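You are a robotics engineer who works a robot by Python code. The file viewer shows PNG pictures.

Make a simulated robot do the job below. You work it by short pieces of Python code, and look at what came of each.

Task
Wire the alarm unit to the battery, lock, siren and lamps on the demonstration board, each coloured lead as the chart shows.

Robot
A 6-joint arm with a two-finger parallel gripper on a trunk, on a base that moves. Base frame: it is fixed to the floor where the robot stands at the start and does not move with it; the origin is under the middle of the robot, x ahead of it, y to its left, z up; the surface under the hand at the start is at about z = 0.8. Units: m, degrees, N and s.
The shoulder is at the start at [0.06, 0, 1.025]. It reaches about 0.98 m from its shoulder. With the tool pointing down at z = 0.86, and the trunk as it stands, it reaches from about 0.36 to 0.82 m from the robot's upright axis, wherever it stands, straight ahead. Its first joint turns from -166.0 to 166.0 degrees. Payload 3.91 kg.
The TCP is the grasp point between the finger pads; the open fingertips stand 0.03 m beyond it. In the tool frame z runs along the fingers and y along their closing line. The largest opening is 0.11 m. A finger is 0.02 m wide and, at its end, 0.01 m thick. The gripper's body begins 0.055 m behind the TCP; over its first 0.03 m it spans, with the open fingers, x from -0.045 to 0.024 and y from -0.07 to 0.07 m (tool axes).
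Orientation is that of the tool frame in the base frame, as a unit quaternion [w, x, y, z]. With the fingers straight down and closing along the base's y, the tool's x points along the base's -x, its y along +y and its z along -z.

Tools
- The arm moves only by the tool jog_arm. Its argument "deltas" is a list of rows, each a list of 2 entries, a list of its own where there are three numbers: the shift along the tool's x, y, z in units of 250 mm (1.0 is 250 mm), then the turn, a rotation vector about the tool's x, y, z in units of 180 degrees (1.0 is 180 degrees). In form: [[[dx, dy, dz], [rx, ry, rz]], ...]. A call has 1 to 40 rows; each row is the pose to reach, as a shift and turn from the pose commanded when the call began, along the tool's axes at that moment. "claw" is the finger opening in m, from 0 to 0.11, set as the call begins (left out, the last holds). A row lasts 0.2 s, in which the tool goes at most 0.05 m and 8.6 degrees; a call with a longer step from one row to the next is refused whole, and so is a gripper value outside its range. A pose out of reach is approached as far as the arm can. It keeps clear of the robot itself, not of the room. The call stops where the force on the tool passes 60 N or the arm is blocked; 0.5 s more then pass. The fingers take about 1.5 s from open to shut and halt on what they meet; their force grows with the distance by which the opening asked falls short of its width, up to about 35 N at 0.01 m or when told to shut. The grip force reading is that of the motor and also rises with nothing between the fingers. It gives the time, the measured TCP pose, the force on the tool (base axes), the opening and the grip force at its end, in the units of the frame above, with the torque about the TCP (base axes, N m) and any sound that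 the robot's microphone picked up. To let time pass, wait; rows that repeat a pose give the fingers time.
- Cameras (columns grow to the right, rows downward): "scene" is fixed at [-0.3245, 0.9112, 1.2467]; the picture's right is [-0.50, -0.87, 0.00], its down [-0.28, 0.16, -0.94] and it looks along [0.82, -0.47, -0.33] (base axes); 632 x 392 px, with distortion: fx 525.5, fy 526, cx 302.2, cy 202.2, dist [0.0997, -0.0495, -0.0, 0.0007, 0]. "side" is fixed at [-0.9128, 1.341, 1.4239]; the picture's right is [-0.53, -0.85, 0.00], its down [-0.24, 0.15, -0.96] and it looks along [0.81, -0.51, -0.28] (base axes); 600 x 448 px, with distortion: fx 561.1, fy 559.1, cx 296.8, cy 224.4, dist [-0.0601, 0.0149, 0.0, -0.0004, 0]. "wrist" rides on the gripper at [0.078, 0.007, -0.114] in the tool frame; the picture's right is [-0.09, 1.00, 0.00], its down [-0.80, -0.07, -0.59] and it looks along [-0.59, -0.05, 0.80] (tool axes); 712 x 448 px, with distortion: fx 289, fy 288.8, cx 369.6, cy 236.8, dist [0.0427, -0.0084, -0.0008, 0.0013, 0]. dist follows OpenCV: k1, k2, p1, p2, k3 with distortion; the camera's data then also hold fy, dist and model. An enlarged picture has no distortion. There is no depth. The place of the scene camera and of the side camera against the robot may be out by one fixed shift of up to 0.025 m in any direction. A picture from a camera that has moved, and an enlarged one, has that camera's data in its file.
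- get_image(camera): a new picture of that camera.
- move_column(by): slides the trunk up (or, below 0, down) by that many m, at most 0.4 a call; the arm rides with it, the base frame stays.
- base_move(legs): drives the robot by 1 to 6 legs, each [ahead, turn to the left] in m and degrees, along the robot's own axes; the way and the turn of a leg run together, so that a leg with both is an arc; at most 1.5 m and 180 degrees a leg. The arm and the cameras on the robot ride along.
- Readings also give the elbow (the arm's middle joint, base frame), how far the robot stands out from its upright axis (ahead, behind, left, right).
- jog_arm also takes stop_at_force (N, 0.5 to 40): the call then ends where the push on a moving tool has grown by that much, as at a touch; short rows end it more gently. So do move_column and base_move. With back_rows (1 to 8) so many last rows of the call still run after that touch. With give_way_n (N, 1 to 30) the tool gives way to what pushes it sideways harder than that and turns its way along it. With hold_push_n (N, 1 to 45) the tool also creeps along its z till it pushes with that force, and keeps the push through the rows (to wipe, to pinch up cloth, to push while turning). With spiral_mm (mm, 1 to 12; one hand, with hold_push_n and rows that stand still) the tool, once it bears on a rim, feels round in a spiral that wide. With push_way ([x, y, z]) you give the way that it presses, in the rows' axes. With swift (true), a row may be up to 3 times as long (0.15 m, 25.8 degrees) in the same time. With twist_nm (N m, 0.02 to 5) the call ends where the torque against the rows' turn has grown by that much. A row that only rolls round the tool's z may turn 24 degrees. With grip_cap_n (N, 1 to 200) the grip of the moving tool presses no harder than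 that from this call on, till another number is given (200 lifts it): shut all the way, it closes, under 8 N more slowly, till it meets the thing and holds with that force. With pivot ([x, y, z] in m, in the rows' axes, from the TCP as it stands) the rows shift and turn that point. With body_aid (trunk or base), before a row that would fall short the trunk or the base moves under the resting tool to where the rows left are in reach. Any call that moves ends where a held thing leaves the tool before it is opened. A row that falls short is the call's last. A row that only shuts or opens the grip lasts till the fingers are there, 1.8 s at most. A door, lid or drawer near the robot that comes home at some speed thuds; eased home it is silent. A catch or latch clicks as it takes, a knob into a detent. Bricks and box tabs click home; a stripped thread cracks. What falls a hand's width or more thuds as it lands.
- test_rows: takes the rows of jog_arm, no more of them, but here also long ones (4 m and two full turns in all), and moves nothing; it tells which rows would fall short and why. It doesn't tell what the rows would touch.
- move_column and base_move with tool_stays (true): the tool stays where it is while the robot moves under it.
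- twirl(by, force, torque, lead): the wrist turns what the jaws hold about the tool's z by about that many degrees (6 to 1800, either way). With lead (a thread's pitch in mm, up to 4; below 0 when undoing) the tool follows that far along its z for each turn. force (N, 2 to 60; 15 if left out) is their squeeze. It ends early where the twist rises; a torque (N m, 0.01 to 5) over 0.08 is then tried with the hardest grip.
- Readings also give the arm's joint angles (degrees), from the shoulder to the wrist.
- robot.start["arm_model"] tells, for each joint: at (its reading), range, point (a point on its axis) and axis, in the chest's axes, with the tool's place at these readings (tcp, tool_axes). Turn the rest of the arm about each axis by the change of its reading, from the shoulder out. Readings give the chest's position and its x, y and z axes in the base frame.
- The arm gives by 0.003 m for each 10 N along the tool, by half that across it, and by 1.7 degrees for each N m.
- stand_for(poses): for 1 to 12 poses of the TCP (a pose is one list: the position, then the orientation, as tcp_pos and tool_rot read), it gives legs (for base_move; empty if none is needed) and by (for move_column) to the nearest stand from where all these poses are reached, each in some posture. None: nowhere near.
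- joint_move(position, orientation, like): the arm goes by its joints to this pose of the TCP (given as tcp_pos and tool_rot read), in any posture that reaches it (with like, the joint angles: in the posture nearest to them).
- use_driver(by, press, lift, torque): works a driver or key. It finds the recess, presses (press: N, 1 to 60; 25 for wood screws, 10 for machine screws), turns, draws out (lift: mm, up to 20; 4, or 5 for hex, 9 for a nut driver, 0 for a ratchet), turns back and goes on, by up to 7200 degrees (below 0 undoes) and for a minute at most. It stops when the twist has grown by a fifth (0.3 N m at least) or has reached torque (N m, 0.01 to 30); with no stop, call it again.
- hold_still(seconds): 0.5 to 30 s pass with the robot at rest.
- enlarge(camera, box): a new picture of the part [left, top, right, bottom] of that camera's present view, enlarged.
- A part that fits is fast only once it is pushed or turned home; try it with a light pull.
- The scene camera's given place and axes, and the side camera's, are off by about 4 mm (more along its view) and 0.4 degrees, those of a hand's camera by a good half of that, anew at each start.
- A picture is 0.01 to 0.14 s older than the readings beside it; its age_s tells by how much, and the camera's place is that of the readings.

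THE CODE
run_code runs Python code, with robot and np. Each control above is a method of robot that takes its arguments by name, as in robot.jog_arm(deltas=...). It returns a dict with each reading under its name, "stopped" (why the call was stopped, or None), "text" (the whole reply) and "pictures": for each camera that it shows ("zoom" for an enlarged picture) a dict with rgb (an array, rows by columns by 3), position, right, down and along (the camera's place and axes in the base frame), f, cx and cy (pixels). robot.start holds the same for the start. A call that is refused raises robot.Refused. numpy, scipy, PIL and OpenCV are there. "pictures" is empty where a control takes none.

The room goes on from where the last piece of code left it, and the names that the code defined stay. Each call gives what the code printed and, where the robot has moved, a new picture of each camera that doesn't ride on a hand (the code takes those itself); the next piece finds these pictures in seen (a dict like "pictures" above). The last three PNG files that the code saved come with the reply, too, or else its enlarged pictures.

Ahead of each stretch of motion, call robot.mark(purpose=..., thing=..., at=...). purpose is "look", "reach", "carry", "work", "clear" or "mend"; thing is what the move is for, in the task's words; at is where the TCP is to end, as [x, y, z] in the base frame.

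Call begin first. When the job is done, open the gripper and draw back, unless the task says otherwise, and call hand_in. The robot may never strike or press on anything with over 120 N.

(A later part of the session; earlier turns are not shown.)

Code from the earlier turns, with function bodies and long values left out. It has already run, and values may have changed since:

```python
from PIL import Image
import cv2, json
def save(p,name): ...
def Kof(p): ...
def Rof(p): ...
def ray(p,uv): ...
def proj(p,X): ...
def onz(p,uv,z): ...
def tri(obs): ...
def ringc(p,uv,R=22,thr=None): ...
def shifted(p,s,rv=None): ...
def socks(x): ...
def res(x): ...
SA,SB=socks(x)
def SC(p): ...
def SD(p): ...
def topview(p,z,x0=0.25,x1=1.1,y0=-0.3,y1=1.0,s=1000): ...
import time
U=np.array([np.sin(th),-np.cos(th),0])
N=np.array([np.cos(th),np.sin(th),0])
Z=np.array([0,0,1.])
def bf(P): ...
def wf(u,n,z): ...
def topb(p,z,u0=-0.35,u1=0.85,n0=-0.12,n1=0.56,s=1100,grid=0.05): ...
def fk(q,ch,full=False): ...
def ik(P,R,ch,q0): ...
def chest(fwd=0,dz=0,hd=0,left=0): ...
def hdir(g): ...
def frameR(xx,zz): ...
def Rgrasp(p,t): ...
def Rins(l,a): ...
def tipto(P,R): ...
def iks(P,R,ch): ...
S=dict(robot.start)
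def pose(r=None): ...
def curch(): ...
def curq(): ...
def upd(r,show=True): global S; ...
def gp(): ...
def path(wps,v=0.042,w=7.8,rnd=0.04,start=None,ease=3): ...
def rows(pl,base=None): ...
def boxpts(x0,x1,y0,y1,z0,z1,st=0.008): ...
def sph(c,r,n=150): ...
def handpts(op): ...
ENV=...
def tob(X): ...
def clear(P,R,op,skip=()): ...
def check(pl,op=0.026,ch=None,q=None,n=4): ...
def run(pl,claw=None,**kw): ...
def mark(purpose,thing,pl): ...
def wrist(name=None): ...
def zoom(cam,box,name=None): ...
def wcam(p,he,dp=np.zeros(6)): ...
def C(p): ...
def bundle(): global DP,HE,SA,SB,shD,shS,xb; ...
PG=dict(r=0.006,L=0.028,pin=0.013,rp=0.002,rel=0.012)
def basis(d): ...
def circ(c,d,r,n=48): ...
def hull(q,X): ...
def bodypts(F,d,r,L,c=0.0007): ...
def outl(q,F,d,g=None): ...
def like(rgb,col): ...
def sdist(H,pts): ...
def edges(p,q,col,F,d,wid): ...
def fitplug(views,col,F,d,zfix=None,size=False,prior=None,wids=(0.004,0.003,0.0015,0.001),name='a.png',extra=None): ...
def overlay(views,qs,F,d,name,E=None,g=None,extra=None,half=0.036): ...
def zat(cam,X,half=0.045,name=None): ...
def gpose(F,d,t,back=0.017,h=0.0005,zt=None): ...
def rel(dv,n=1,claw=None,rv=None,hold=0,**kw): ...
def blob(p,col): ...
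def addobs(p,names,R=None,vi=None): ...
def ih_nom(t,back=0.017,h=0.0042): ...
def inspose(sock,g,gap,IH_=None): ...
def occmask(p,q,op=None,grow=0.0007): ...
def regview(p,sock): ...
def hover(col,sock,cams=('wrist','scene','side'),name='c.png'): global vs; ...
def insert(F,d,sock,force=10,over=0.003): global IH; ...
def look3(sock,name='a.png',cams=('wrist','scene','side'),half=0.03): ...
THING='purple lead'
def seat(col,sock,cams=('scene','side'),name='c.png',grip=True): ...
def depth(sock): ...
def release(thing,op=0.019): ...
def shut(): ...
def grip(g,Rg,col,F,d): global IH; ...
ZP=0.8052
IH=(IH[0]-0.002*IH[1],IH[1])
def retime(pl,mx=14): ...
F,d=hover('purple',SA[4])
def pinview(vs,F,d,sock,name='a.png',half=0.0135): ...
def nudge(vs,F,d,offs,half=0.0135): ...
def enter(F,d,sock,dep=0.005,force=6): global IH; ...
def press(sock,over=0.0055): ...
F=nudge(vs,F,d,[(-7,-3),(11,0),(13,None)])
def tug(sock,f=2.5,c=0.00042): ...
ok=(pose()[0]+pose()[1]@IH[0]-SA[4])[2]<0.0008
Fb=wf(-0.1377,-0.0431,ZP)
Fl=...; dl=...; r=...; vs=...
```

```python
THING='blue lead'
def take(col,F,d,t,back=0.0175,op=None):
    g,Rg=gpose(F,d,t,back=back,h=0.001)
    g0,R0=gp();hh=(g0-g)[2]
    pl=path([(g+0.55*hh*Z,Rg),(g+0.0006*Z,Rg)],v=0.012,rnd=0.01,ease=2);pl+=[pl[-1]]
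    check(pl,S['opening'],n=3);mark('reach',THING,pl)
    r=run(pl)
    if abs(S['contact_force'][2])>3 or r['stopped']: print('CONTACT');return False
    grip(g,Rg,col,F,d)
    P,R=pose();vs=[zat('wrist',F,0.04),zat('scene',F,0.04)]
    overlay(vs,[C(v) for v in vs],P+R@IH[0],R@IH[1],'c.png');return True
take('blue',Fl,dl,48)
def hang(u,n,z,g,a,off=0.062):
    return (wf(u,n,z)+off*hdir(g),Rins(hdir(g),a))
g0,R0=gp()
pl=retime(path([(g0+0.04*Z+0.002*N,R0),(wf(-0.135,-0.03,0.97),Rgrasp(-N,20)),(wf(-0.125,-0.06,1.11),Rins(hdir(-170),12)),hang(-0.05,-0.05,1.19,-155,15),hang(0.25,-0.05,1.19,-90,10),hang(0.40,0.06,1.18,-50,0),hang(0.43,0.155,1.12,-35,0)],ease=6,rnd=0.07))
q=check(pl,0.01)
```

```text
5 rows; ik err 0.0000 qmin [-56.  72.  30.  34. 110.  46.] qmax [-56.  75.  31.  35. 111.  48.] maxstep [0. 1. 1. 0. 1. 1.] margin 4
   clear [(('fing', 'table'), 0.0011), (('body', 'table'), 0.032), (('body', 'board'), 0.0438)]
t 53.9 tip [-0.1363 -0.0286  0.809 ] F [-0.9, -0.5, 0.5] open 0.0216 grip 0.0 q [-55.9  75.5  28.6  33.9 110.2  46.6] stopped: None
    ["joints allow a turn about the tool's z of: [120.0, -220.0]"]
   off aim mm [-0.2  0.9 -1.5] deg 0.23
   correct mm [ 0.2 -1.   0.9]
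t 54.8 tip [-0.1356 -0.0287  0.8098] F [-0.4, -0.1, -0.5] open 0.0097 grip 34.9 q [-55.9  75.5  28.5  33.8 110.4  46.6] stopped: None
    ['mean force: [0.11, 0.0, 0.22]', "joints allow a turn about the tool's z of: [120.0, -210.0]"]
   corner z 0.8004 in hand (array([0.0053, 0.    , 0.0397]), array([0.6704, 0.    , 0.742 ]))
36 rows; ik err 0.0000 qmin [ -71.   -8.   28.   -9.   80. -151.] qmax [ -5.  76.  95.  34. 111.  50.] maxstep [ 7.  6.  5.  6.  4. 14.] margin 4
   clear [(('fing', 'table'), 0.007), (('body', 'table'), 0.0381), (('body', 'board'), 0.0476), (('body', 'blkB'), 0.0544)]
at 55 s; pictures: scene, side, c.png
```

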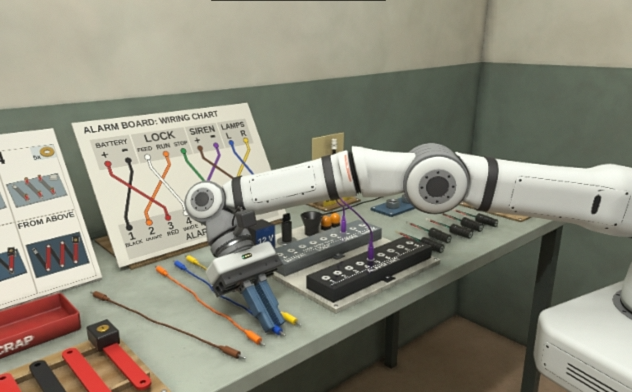

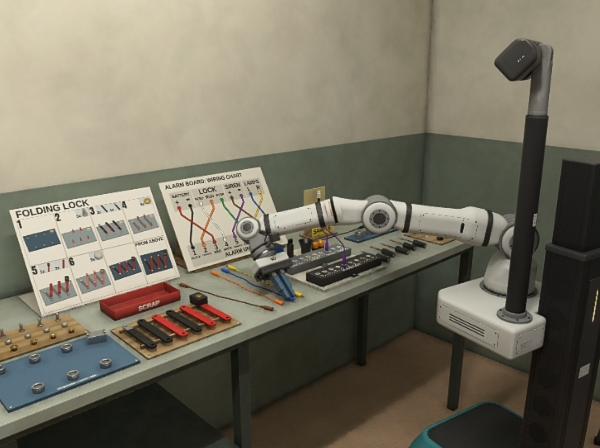

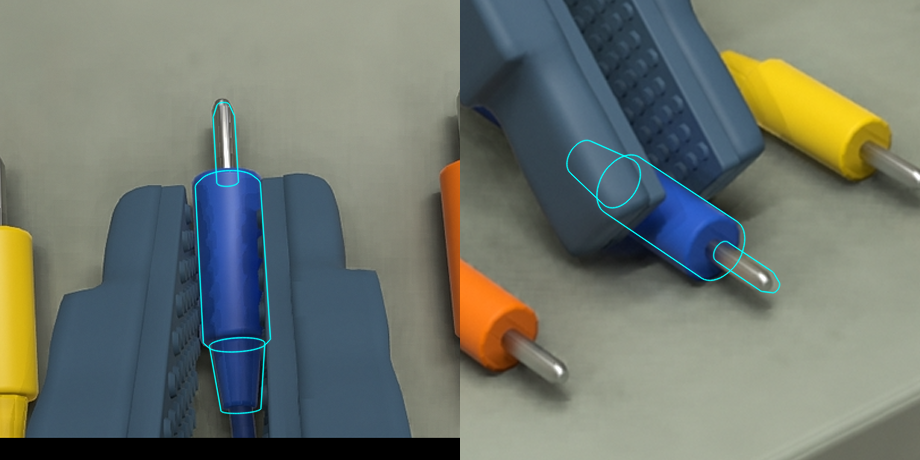

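```python
mark('carry','blue lead',pl);r=run(pl)
def hangpos(col,guess):
    time.sleep(1.5)
    v=[zat('scene',guess,0.06,'a.png'),zat('side',guess,0.06)]
    X,e=tri([(C(p),blob(p,col)) for p in v]);w=zat('wrist',X,0.05,'b.png')
    g0,R0=gp();print('hanging centre',bf(X),'offset',bf(X)-bf(g0),e);return X
X=hangpos('blue',wf(0.43,0.155,0.886))
```

```text
t 62.5 tip [0.4642 0.2066 1.1233] F [0.3, -0.4, 0.1] open 0.0097 grip 35.2 q [  -5.3   32.4   50.5   -0.1   97.1 -150.6] stopped: None
    ["joints allow a turn about the tool's z of: [320.0, -20.0]"]
   off aim mm [0.5 1.5 3.3] deg 0.20
hanging centre [0.4036 0.1413 0.8902] offset [-0.0606 -0.0653 -0.2331] [np.float64(0.00026662013673655135), np.float64(0.0002666201367366225)]
at 65 s; pictures: scene, side, a.png, b.png
```

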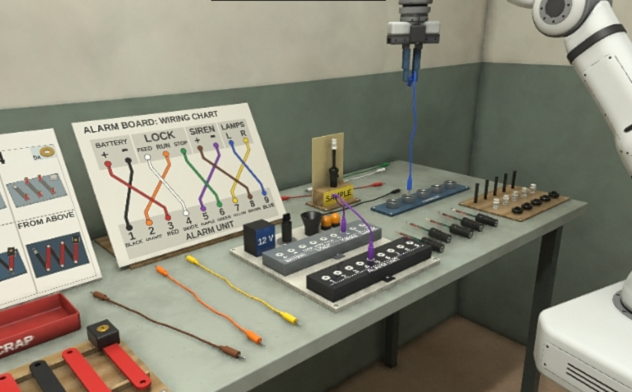

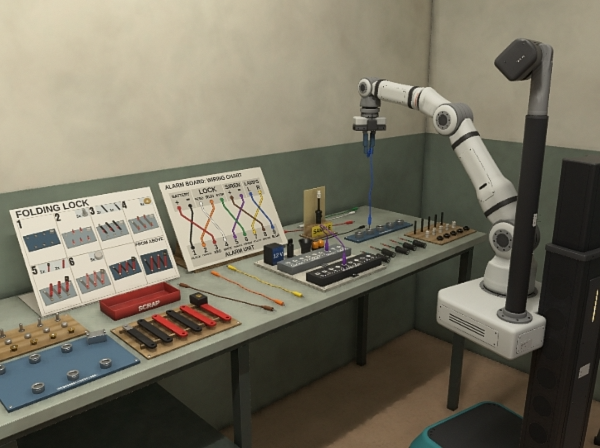

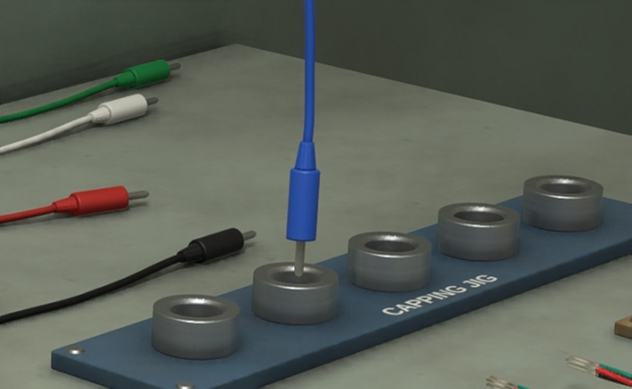

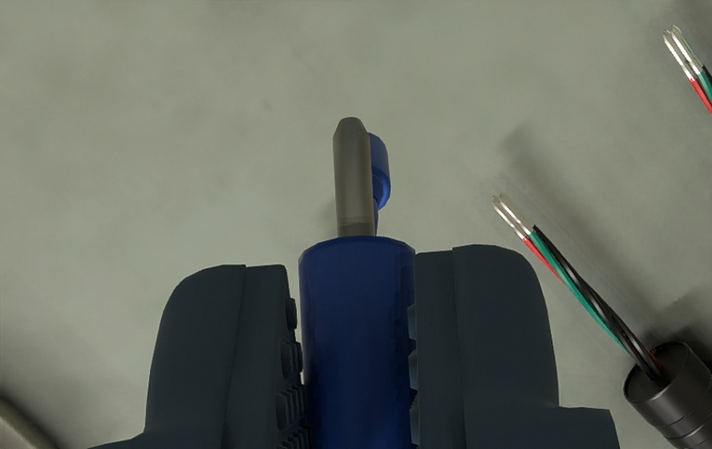

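```python
w=zat('wrist',X,0.05,'b.png');v=zat('scene',wf(0.43,0.155,0.886),0.06)
X2,e=tri([(C(w),(367,170)),(C(v),blob(v,'blue'))]);print(bf(X2),e)
g0,R0=gp();off=g0-X2;print(bf(g0)-bf(X2))
def laypath(sock,td,g_ins,mid):
    gh,Rh=inspose(sock,g_ins,0.008);o=np.array([off[0],off[1],0]);zt=0.8+off[2]+0.026
    a=td+o;a[2]=zt+0.012
    b=a-0.06*U;b[2]=zt-0.022
    return retime(path([(a,R0),(b,Rins(hdir(-33),3)),(mid,Rins(hdir(-24),20)),(gh+0.035*Z+0.018*U+0.008*N,Rins(hdir(g_ins),40)),(gh,Rh)],v=0.022,ease=4,rnd=0.025))
pl=laypath(SB[7],wf(0.435,0.158,0),-10,wf(0.33,0.195,0.985));pl+=[pl[-1]]
check(pl,0.01);print([tuple(bf(P+0.027*R[:,2]).round(3)) for P,R in pl[::2]])
```

```text
[0.4135 0.149  0.89  ] [np.float64(0.00012885466755734599), np.float64(0.00012885466755748544)]
[0.0507 0.0576 0.2333]
23 rows; ik err 0.0000 qmin [ -25.   32.   50.   -0.   88. -157.] qmax [  -4.   56.   62.   16.  108. -150.] maxstep [2. 2. 3. 2. 3. 1.] margin 7
   clear [(('cam', 'sampleP'), 0.0114), (('fing', 'blkB'), 0.025), (('fing', 'horn'), 0.0306), (('flange', 'sampleP'), 0.0408)]
[(np.float64(0.466), np.float64(0.208), np.float64(1.118)), (np.float64(0.476), np.float64(0.212), np.float64(1.094)), (np.float64(0.465), np.float64(0.216), np.float64(1.059)), (np.float64(0.426), np.float64(0.215), np.float64(1.038)), (np.float64(0.388), np.float64(0.207), np.float64(1.017)), (np.float64(0.349), np.float64(0.199), np.float64(0.996)), (np.float64(0.314), np.float64(0.187), np.float64(0.973)), (np.float64(0.281), np.float64(0.172), np.float64(0.949)), (np.float64(0.249), np.float64(0.157), np.float64(0.925)), (np.float64(0.219), np.float64(0.143), np.float64(0.898)), (np.float64(0.206), np.float64(0.137), np.float64(0.875)), (np.float64(0.204), np.float64(0.136), np.float64(0.87))]
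at 67 s; pictures: b.png
```

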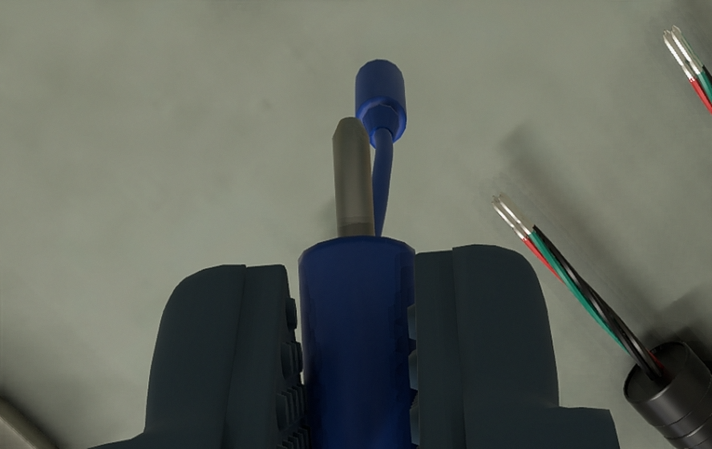

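```python
off=0.042*U+0.052*N+0.2333*Z
def laypath(sock,td,g_ins,mid):
    gh,Rh=inspose(sock,g_ins,0.008);o=np.array([off[0],off[1],0]);zt=0.8+off[2]+0.026
    a=td+o;a[2]=zt+0.012
    b=a-0.06*U;b[2]=zt-0.022
    return retime(path([(a,R0),(b,Rins(hdir(-32),2)),(mid,Rins(hdir(-20),12)),(gh+0.04*Z+0.016*U+0.008*N,Rins(hdir(g_ins),30)),(gh+0.012*Z,Rh),(gh,Rh)],v=0.022,ease=4,rnd=0.02))
pl=laypath(SB[7],wf(0.435,0.157,0),-8,wf(0.33,0.19,0.985));pl+=[pl[-1]]
check(pl,0.01);mark('carry','blue lead',pl);r=run(pl)
_=zoom('scene',[280,150,480,275],'b.png')
F,d=hover('blue',SB[7]);pinview(vs,F,d,SB[7])
```

```text
23 rows; ik err 0.0000 qmin [ -25.   31.   50.   -0.   85. -159.] qmax [  -4.   56.   66.   15.  108. -150.] maxstep [2. 4. 4. 2. 5. 1.] margin 7
   clear [(('fing', 'blkB'), 0.025), (('fing', 'horn'), 0.0308), (('cam', 'sampleP'), 0.0395), (('flange', 'sampleP'), 0.0441)]
t 71.4 tip [0.2054 0.1359 0.8692] F [-0.4, -0.3, -0.9] open 0.0097 grip 35.5 q [ -25.5   56.5   55.6   15.2  107.5 -158.6] stopped: None
    ["joints allow a turn about the tool's z of: [330.0, -10.0]"]
   off aim mm [-0.  -1.4 -0.7] deg 0.44
wrist ring not registered 2.2; scene ring shift mm [0.1 0.3] area 1.00; side ring shift mm [0.2 0.2] area 1.00; 
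blue front [0.2049 0.1312 0.856 ] dir [ 0.001 -0.006 -1.   ] r,L 0.0051 0.0263 n [5, 30, 28] rms 0.38
tip - socket (u,n,z) mm [ 1.62 -0.57  7.08] tilt 0.3 in hand [0.0054 0.0001 0.0399] [ 0.6695 -0.0001  0.7428]
px per mm 17.0
at 72 s; pictures: scene, side, b.png, c.png, a.png
```

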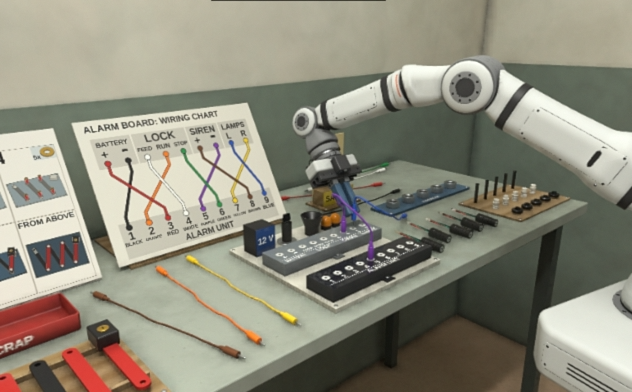

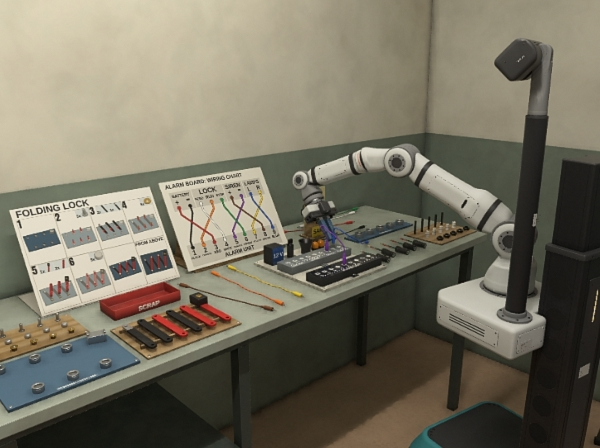

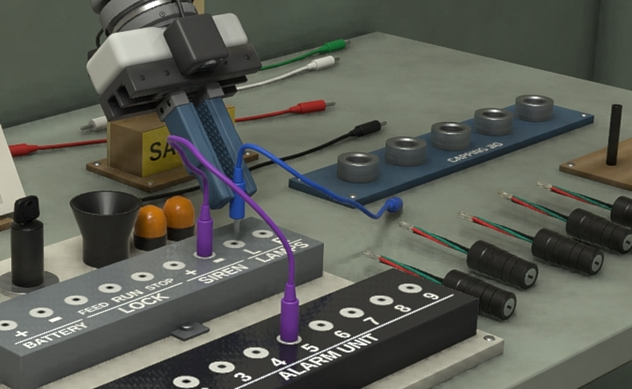

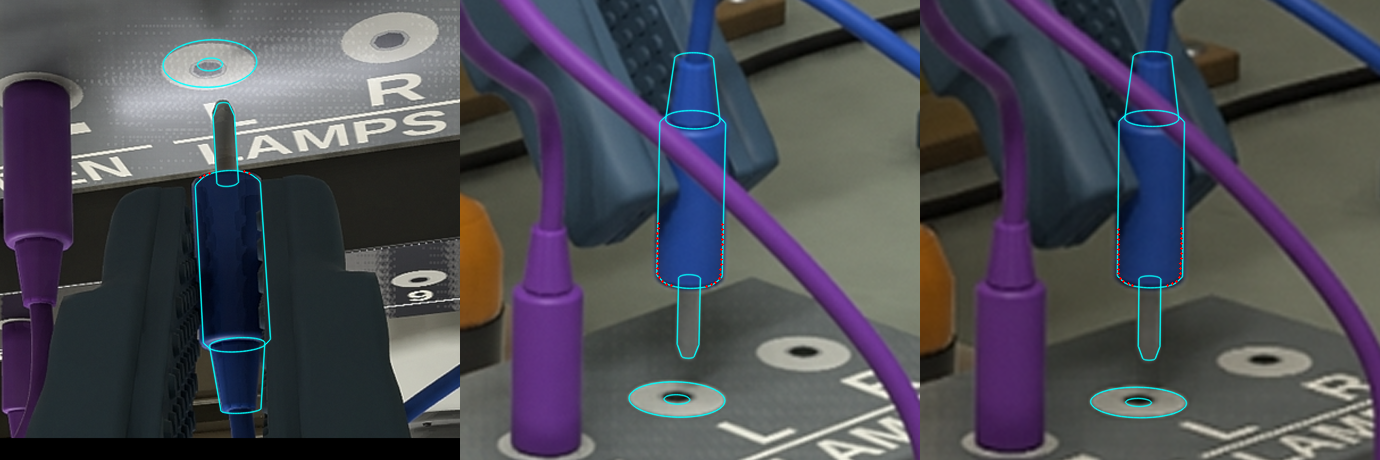

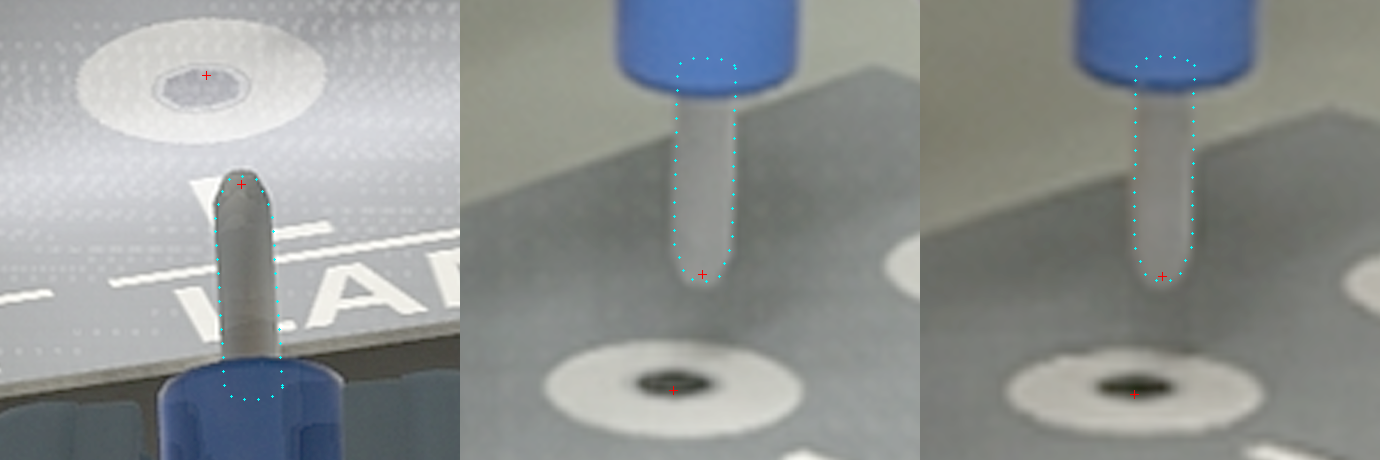

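```python
def plug_in(F,d,sock):
    r=enter(F,d,sock)
    P,R=pose()
    if r['stopped'] is not None and (P+R@IH[0]-sock)[2]>0.011: print('NOT ENTERED');return False
    r=press(sock);snap='snap' in r['text']
    P,R=pose();z0=(P+R@IH[0]-sock)[2]
    if r['stopped'] is not None or z0>0.001: print('CHECK');return False
    tug(sock);P,R=pose();z1=(P+R@IH[0]-sock)[2]
    print('snap',snap,'moved under pull mm %.2f'%((z1-z0)*1e3));return z1-z0<0.0008
F=nudge(vs,F,d,[(4,-9),(-1,5),(-2,5)])
ok=plug_in(F,d,SB[7]);seat('blue',SB[7])
G=wf(0.40,0.15,ZP)
v1=zat('scene',G,0.05,'a.png');v2=zat('side',G,0.05,'b.png')
print(bf(onz(C(v1),blob(v1,'blue'),0.805)),bf(onz(C(v2),blob(v2,'blue'),0.805)))
```

```text
tip - socket [ 1.87 -0.27  6.65]
t 72.8 tip [0.204  0.1354 0.8584] F [-0.2, -0.5, 3.2] open 0.0097 grip 34.8 q [ -25.6   57.4   55.6   15.3  106.7 -158.8] stopped: None
    ["joints allow a turn about the tool's z of: [330.0, -10.0]"]
   front - socket mm [ 0.43 -0.69  8.79]
t 74.1 tip [0.2044 0.135  0.848 ] F [2.0, -0.8, 10.8] open 0.0097 grip 34.9 q [ -25.6   58.1   55.8   15.3  105.9 -159. ] stopped: None
    ['mean force: [1.45, -1.1, 10.42]', "joints allow a turn about the tool's z of: [330.0, -10.0]", 'heard: snap']
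   front - socket mm [ 0.77 -1.15 -1.55]
t 75.0 tip [0.2043 0.1349 0.848 ] F [1.5, -0.8, -1.3] open 0.0097 grip 34.5 q [ -25.7   57.7   56.3   15.1  105.5 -159. ] stopped: None
    ['mean force: [1.56, -1.21, -1.25]', "joints allow a turn about the tool's z of: [330.0, -10.0]"]
   front - socket mm [ 0.83 -1.12 -1.6 ]
snap True moved under pull mm -0.05
blue front [0.2033 0.1316 0.8356] dir [-0.004 -0.002 -1.   ] r,L 0.0051 0.0263 n [25, 23] rms 0.27
gap mm -0.38
[0.4028 0.1512 0.805 ] [0.3068 0.201  0.805 ]
at 75 s; pictures: scene, side, c.png, a.png, b.png
```

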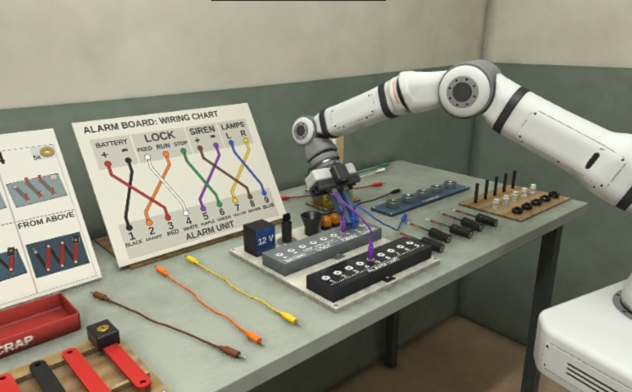

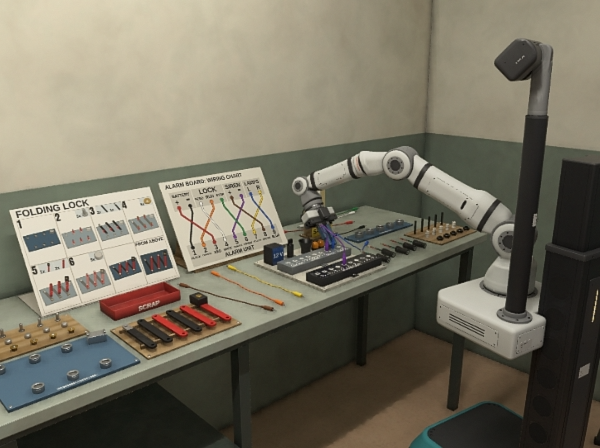

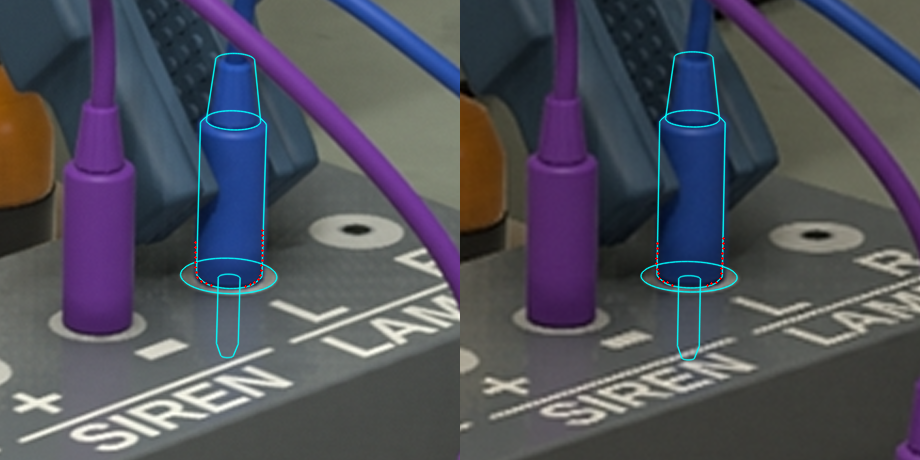

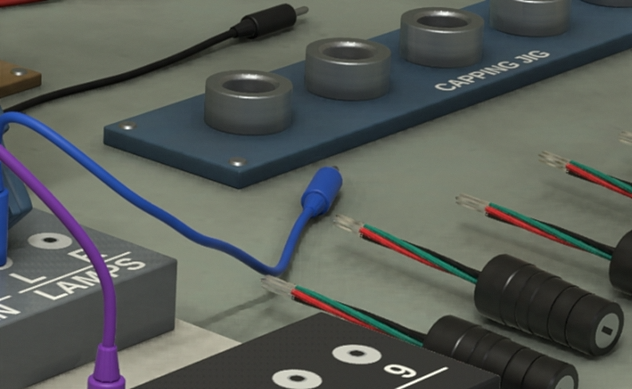

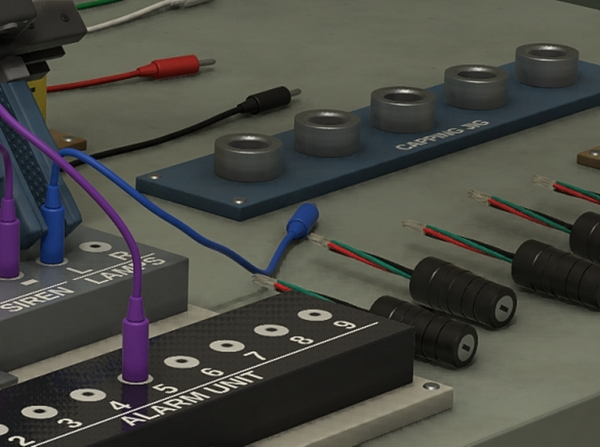

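```python
Fl,dl=fitplug([v1,v2],'blue',wf(0.414,0.157,ZP),hdir(-62),zfix=ZP,name='b.png')
release('blue lead',0.018)
g0,R0=gp();g,Rg=gpose(Fl,dl,47)
pl=retime(path([(g0-0.03*R0[:,2]+0.008*Z,R0),(wf(0.235,0.175,0.935),Rins(hdir(-20),15)),(g+0.10*Z-0.02*U,Rgrasp(dl,30)),(g+0.03*Z,Rg)],rnd=0.04));pl+=[pl[-1]]
check(pl,0.02)
mark('reach','blue lead',pl)
r=run(pl,claw=0.02)
vs=[zat('wrist',Fl,0.05,'a.png')]
Fl,dl=fitplug(vs,'blue',Fl,dl,zfix=ZP,name='c.png')
```

```text
blue front [0.4155 0.1578 0.8052] dir [0.88  0.474 0.   ] r,L 0.0051 0.0263 n [64, 63] rms 0.76
t 75.6 tip [0.2034 0.1338 0.8496] F [0.3, 0.7, -0.2] open 0.0176 grip 0.1 q [ -25.7   57.5   56.6   15.3  105.3 -158.6] stopped: None
    ['mean force: [1.05, -0.93, -0.87]', "joints allow a turn about the tool's z of: [330.0, -10.0]"]
19 rows; ik err 0.0000 qmin [ -29.   24.   50.  -68.   49. -159.] qmax [-24.  58. 112.  15. 109. -48.] maxstep [ 1.  5.  6. 10.  7. 13.] margin 6
   clear [(('fing', 'jig'), 0.0136), (('fing', 'blkB'), 0.0157), (('fing', 'horn'), 0.0199), (('cam', 'sampleP'), 0.0272)]
t 79.7 tip [0.4069 0.1537 0.8387] F [-0.3, 0.0, -0.5] open 0.0203 grip 0.1 q [-28.1  32.1 111.7 -68.2  50.1 -48.7] stopped: None
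    ["joints allow a turn about the tool's z of: [220.0, -120.0]"]
   off aim mm [ 2.1 -2.  -0.6] deg 0.42
blue front [0.4162 0.157  0.8052] dir [0.884 0.468 0.   ] r,L 0.0051 0.0263 n [71] rms 0.12
at 80 s; pictures: scene, side, b.png, a.png, c.png
```

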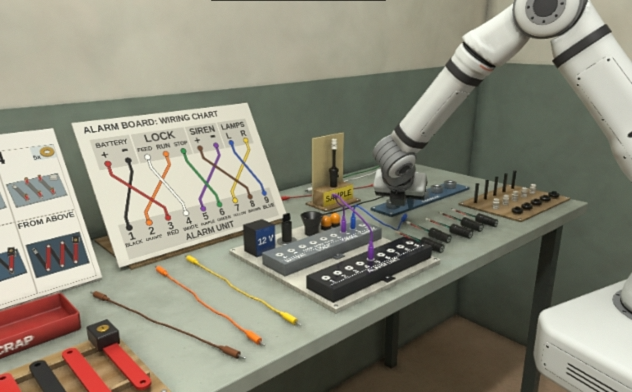

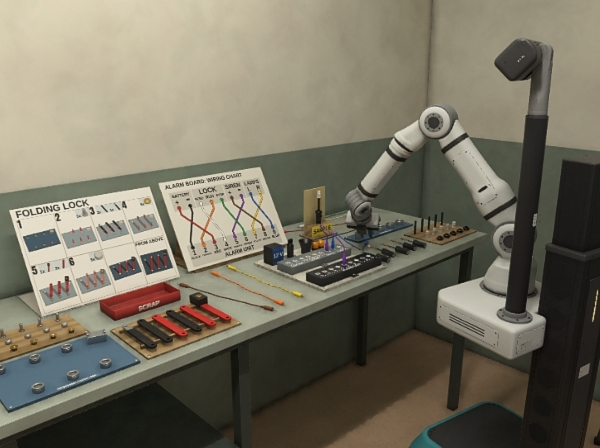

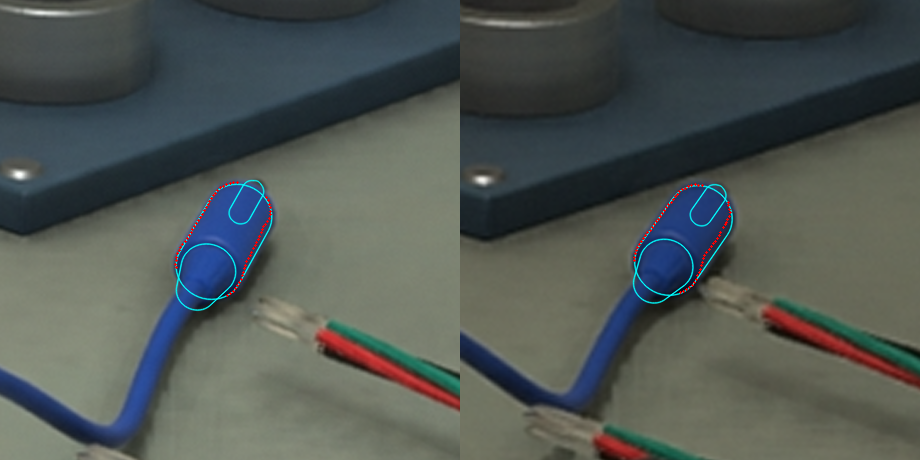

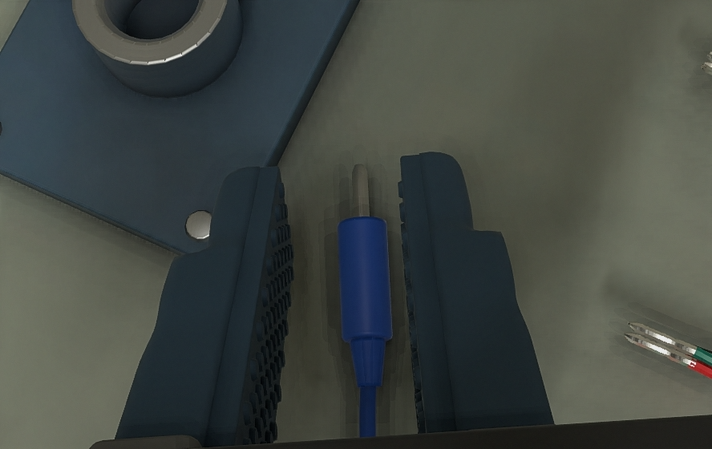

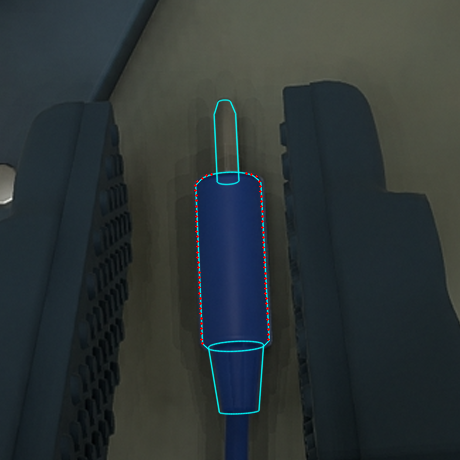

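```python
ENV['jig']=(.39,.75,.18,.255,.8,.809);ENV['rings']=(.425,.72,.198,.24,.8,.827)
ok=take('blue',Fl,dl,47)
g0,R0=gp();gh,Rh=inspose(SA[8],165,0.008)
pl=retime(path([(g0+0.04*Z-0.012*dl,R0),(wf(0.35,0.09,0.93),Rgrasp(hdir(-105),22)),(wf(0.28,0.01,0.945),Rins(hdir(-175),8)),(gh+0.03*Z,Rh),(gh,Rh)],v=0.03,rnd=0.04));pl+=[pl[-1]]
check(pl,0.01)
print(robot.test_rows(deltas=rows(pl[:40]))['text'])
```

```text
5 rows; ik err 0.0000 qmin [-29.  32. 112. -70.  50. -49.] qmax [-28.  35. 112. -68.  50. -44.] maxstep [0. 1. 0. 1. 0. 2.] margin 35
   clear [(('fing', 'table'), 0.0011), (('body', 'pig'), 0.0076), (('fing', 'jig'), 0.0091)]
t 80.9 tip [0.4033 0.1519 0.8107] F [0.0, 0.4, 0.2] open 0.0203 grip 0.0 q [-28.7  35.3 112.1 -70.6  49.8 -43.6] stopped: None
    ["joints allow a turn about the tool's z of: [210.0, -120.0]"]
   off aim mm [0.6 1.6 0.2] deg 0.24
   correct mm [-0.6 -1.6 -0.9]
t 81.8 tip [0.4042 0.1512 0.81  ] F [-0.4, 0.2, 0.3] open 0.0091 grip 35.0 q [-28.6  35.2 112.3 -70.8  49.7 -43.4] stopped: None
    ['mean force: [0.18, 0.06, 0.55]', "joints allow a turn about the tool's z of: [210.0, -120.0]"]
   corner z 0.8006 in hand (array([0.0055, 0.    , 0.04  ]), array([0.681 , 0.    , 0.7323]))
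30 rows; ik err 0.0000 qmin [-52.   1.  99. -87.  28. -54.] qmax [-26.  35. 140.  -3.  70. 133.] maxstep [ 3.  3.  4. 10.  7. 14.] margin 7
   clear [(('fing', 'table'), 0.0101), (('body', 'pig'), 0.0162), (('fing', 'jig'), 0.0179), (('fing', 'blkA'), 0.0252)]
every row is in reach
at 82 s; pictures: scene, side, c.png
```

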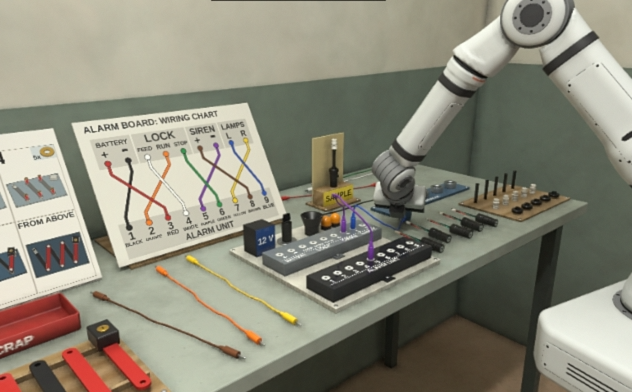

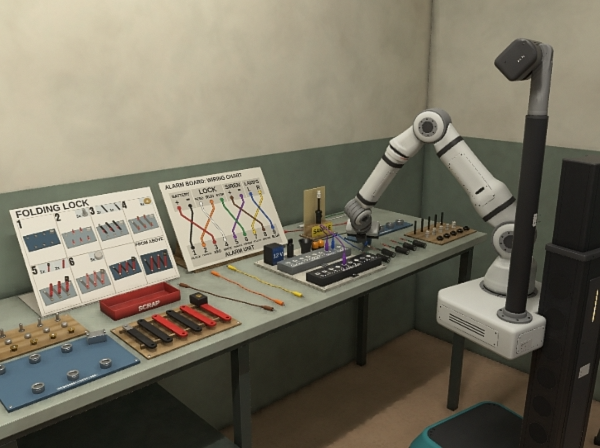

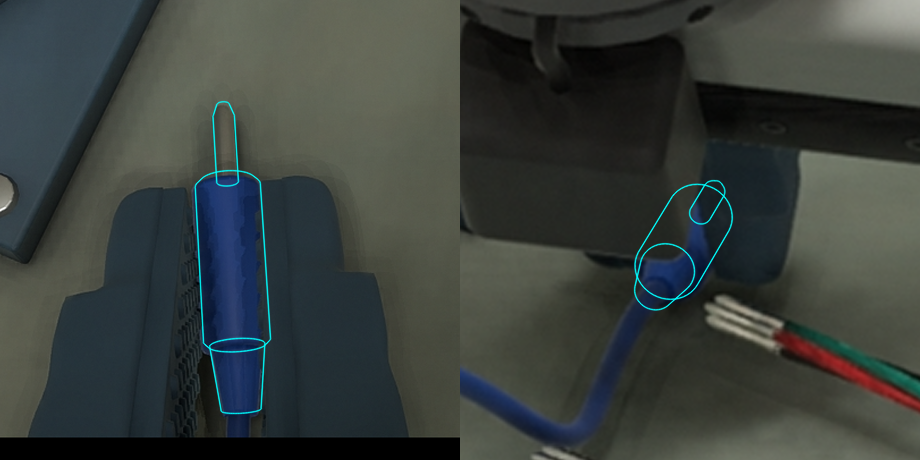

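```python
mark('carry','blue lead',pl);r=run(pl)
_=zoom('scene',[260,170,460,310],'b.png')
F,d=hover('blue',SA[8]);pinview(vs,F,d,SA[8])
```

```text
t 88.0 tip [ 0.231  -0.005   0.8698] F [-0.1, -0.2, 0.0] open 0.0091 grip 35.1 q [-52.3   9.8 140.3 -85.9  34.4 132.4] stopped: None
    ["joints allow a turn about the tool's z of: [40.0, -300.0]"]
   off aim mm [-1.8 -0.1 -0.3] deg 0.41
wrist ring shift mm [-0.3 -1.1] area 1.00; scene ring shift mm [-0. -0.] area 0.99; side ring shift mm [-0.  0.] area 0.97; 
blue front [0.2327 0.0004 0.8581] dir [ 0.001 -0.01  -1.   ] r,L 0.0051 0.0263 n [3, 0, 5] rms 0.27
tip - socket (u,n,z) mm [ 0.17 -1.31  9.12] tilt 0.6 in hand [ 0.0038 -0.0002  0.0394] [ 0.6838 -0.0003  0.7297]
px per mm 17.0
at 88 s; pictures: scene, side, b.png, c.png, a.png
```

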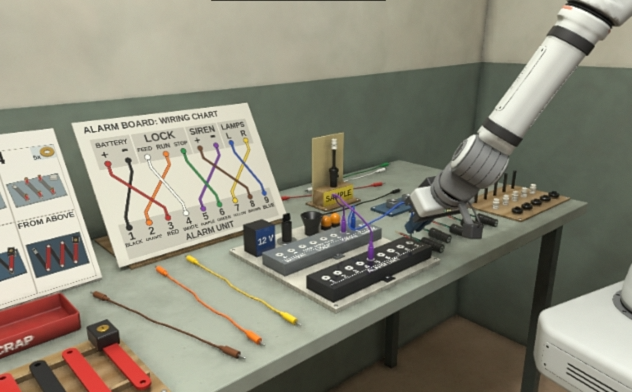

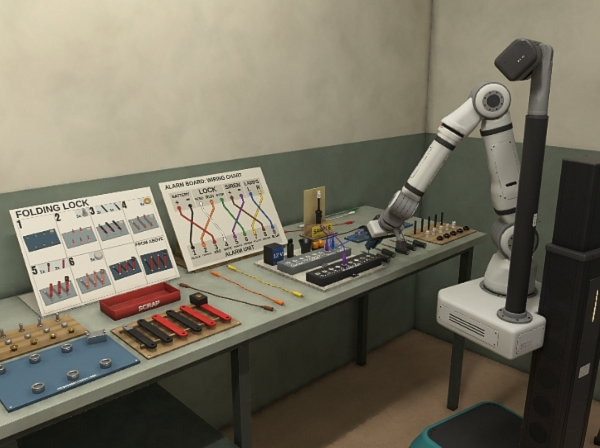

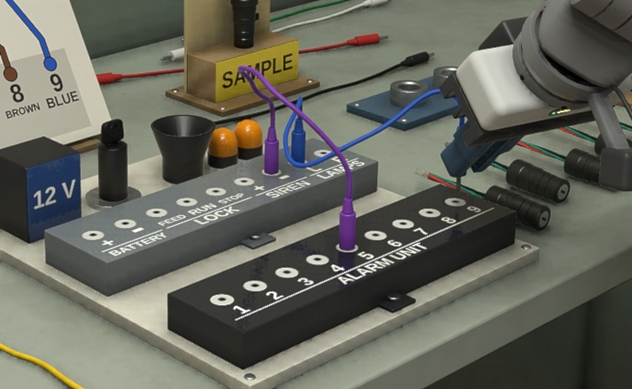

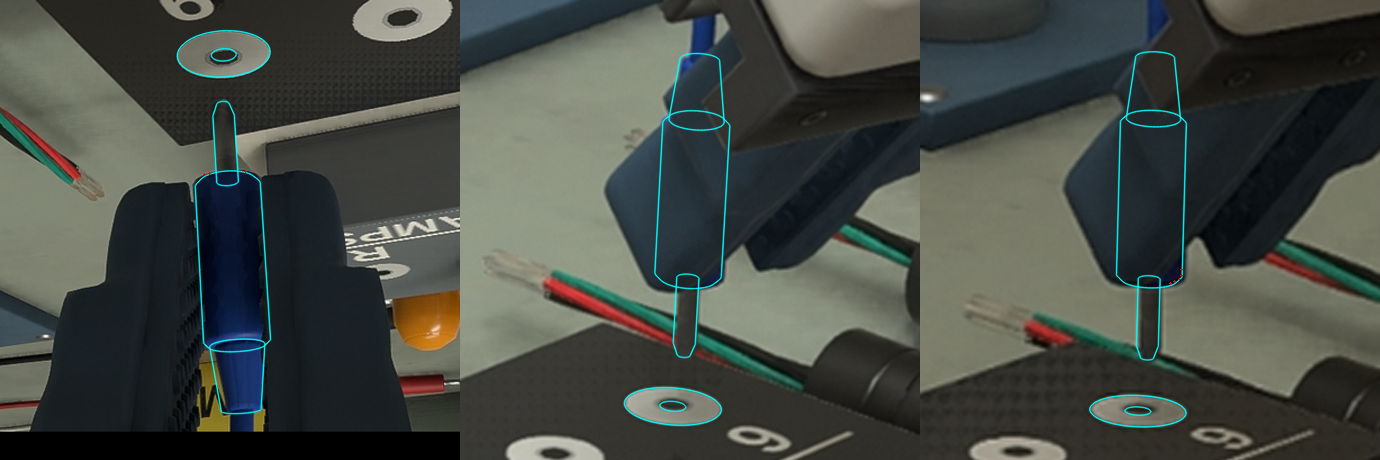

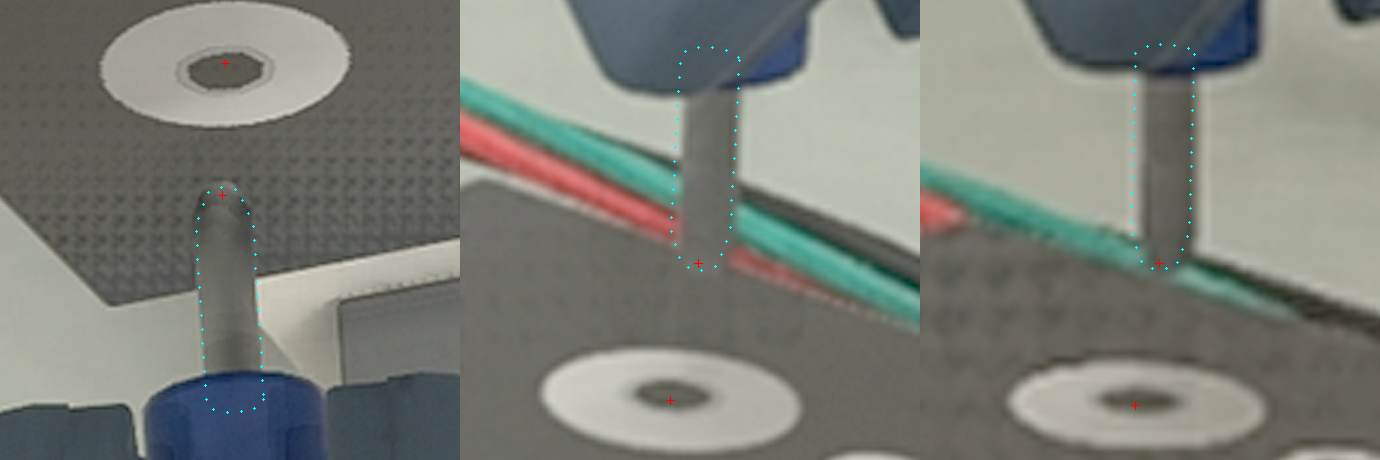

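```python
F=nudge(vs,F,d,[(0,-3),(4,0),(7,0)])
ok=plug_in(F,d,SA[8]);look3(SA[8],'b.png')
Fb=wf(-0.0995,-0.0355,ZP)
Fl,dl=fitplug([zat('scene',Fb,0.04),zat('side',Fb,0.04)],'yellow',Fb,-N,zfix=ZP,name='c.png')
if ok:
    release('blue lead',0.018);THING='yellow lead'
    g0,R0=gp();g,Rg=gpose(Fl,dl,48)
    pl=retime(path([(g0-0.035*R0[:,2]+0.003*Z,R0),(wf(0.12,-0.07,0.90),Rins(hdir(175),25)),(wf(-0.02,-0.065,0.90),Rins(hdir(180),0)),(g+0.06*Z+0.01*U,Rgrasp(dl,38)),(g+0.03*Z,Rg)],rnd=0.04));pl+=[pl[-1]]
    check(pl,0.022);mark('reach','yellow lead',pl)
    r=run(pl,claw=0.022)
    vs=[zat('wrist',Fl,0.04)]
    Fl,dl=fitplug(vs,'yellow',Fl,dl,zfix=ZP,name='c.png')
    _=zoom('scene',[260,170,460,310],'a.png')
```

```text
tip - socket [ 0.02 -1.83  9.26]
t 89.7 tip [ 0.2307 -0.0031  0.8611] F [-0.3, 0.8, -0.2] open 0.0091 grip 35.0 q [-51.9  11.4 140.4 -88.6  34.  135.4] stopped: stopped in row 5: the force on the tool changed by as much as was asked; the commanded pose now lies on the row's line, as far along as the tool got
    ["joints allow a turn about the tool's z of: [30.0, -300.0]", "stopped in row 5: the force on the tool changed by as much as was asked; the commanded pose now lies on the row's line, as far along as the tool got"]
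   front - socket mm [-0.35  0.12 13.5 ]
NOT ENTERED
yellow front [-0.099  -0.0348  0.8052] dir [ 0.02  -1.    -0.001] r,L 0.0051 0.0263 n [55, 68] rms 1.11
at 90 s; pictures: scene, side, b.png, c.png
```

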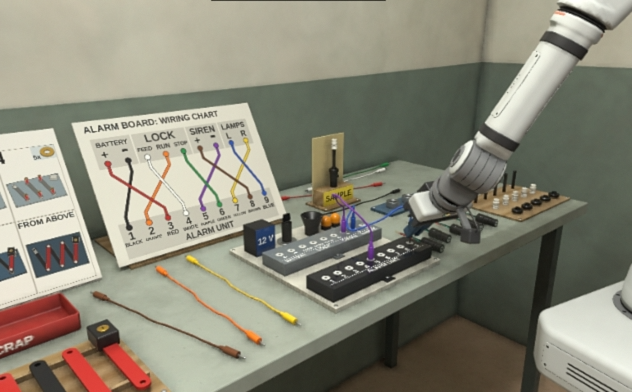

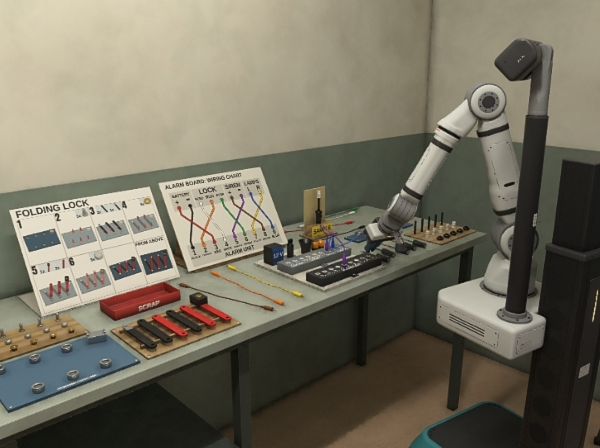

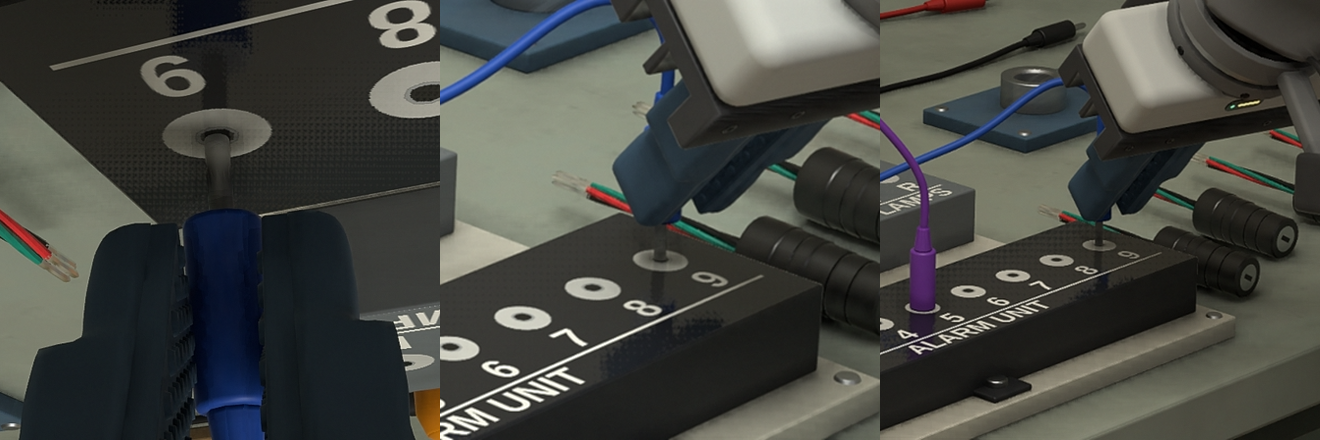

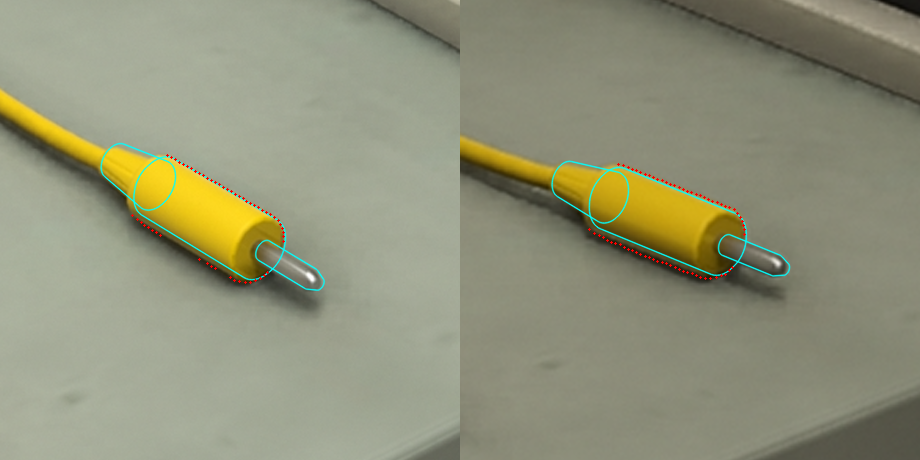

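```python
Fy,dy=Fl,dl
P,R=pose();F=P+R@IH[0];d=R@IH[1]
vs=[zat(c,SA[8]+0.01*Z,0.03) for c in('wrist','scene','side')]
for v in vs: v['q']=C(v)
pinview(vs,F,d,SA[8])
```

```text
px per mm 17.0
at 90 s; pictures: a.png
```

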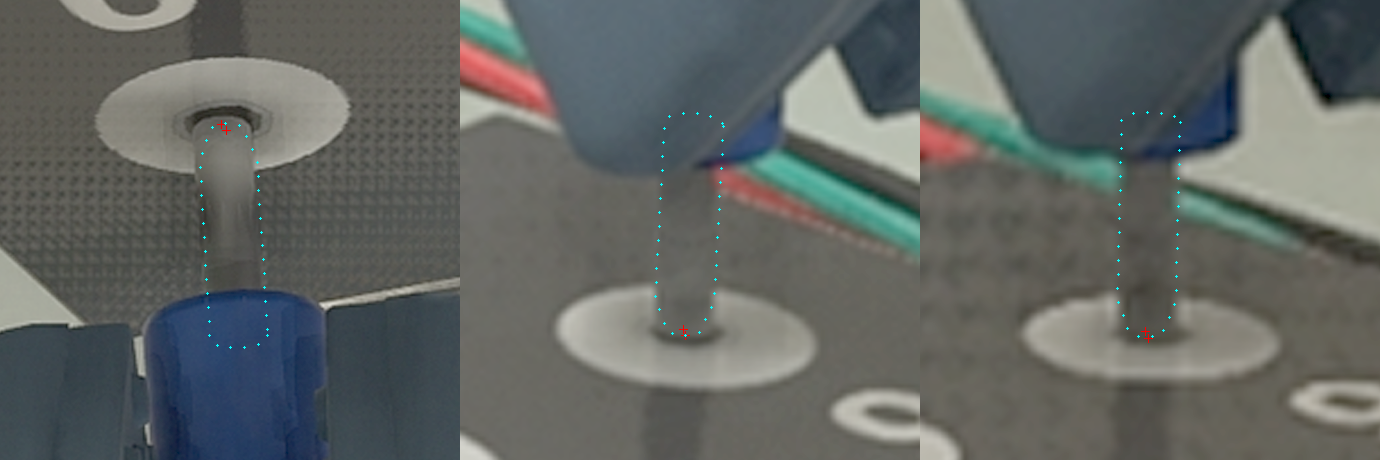

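```python
def finish(sock):
    r=press(sock);snap='snap' in r['text']
    P,R=pose();z0=(P+R@IH[0]-sock)[2]
    if r['stopped'] is not None or z0>0.001: print('CHECK');return False
    tug(sock,3.0);P,R=pose();z1=(P+R@IH[0]-sock)[2]
    print('snap',snap,'moved under pull mm %.2f'%((z1-z0)*1e3));return z1-z0<0.0008
def plug_in(F,d,sock):
    r=enter(F,d,sock,dep=0.004,force=10)
    P,R=pose()
    if r['stopped'] is not None: print('STOPPED');return False
    return finish(sock)
ok=finish(SA[8]);look3(SA[8],'b.png')
```

```text
t 91.0 tip [ 0.2307 -0.0025  0.8483] F [-1.9, 0.4, 19.8] open 0.0091 grip 34.8 q [-52.4  13.8 141.2 -94.2  35.1 142.4] stopped: None
    ['mean force: [-2.41, -0.36, 19.51]', "joints allow a turn about the tool's z of: [30.0, -310.0]", 'heard: snap']
   front - socket mm [-0.29  1.    0.81]
t 91.9 tip [ 0.2303 -0.0028  0.8483] F [-2.4, 2.1, -5.2] open 0.0091 grip 34.7 q [-51.8  13.1 140.8 -91.7  33.6 139. ] stopped: None
    ['mean force: [-2.43, 1.55, -5.22]', "joints allow a turn about the tool's z of: [30.0, -310.0]"]
   front - socket mm [-0.71  0.36  0.7 ]
snap True moved under pull mm -0.11
at 92 s; pictures: scene, side, b.png
```

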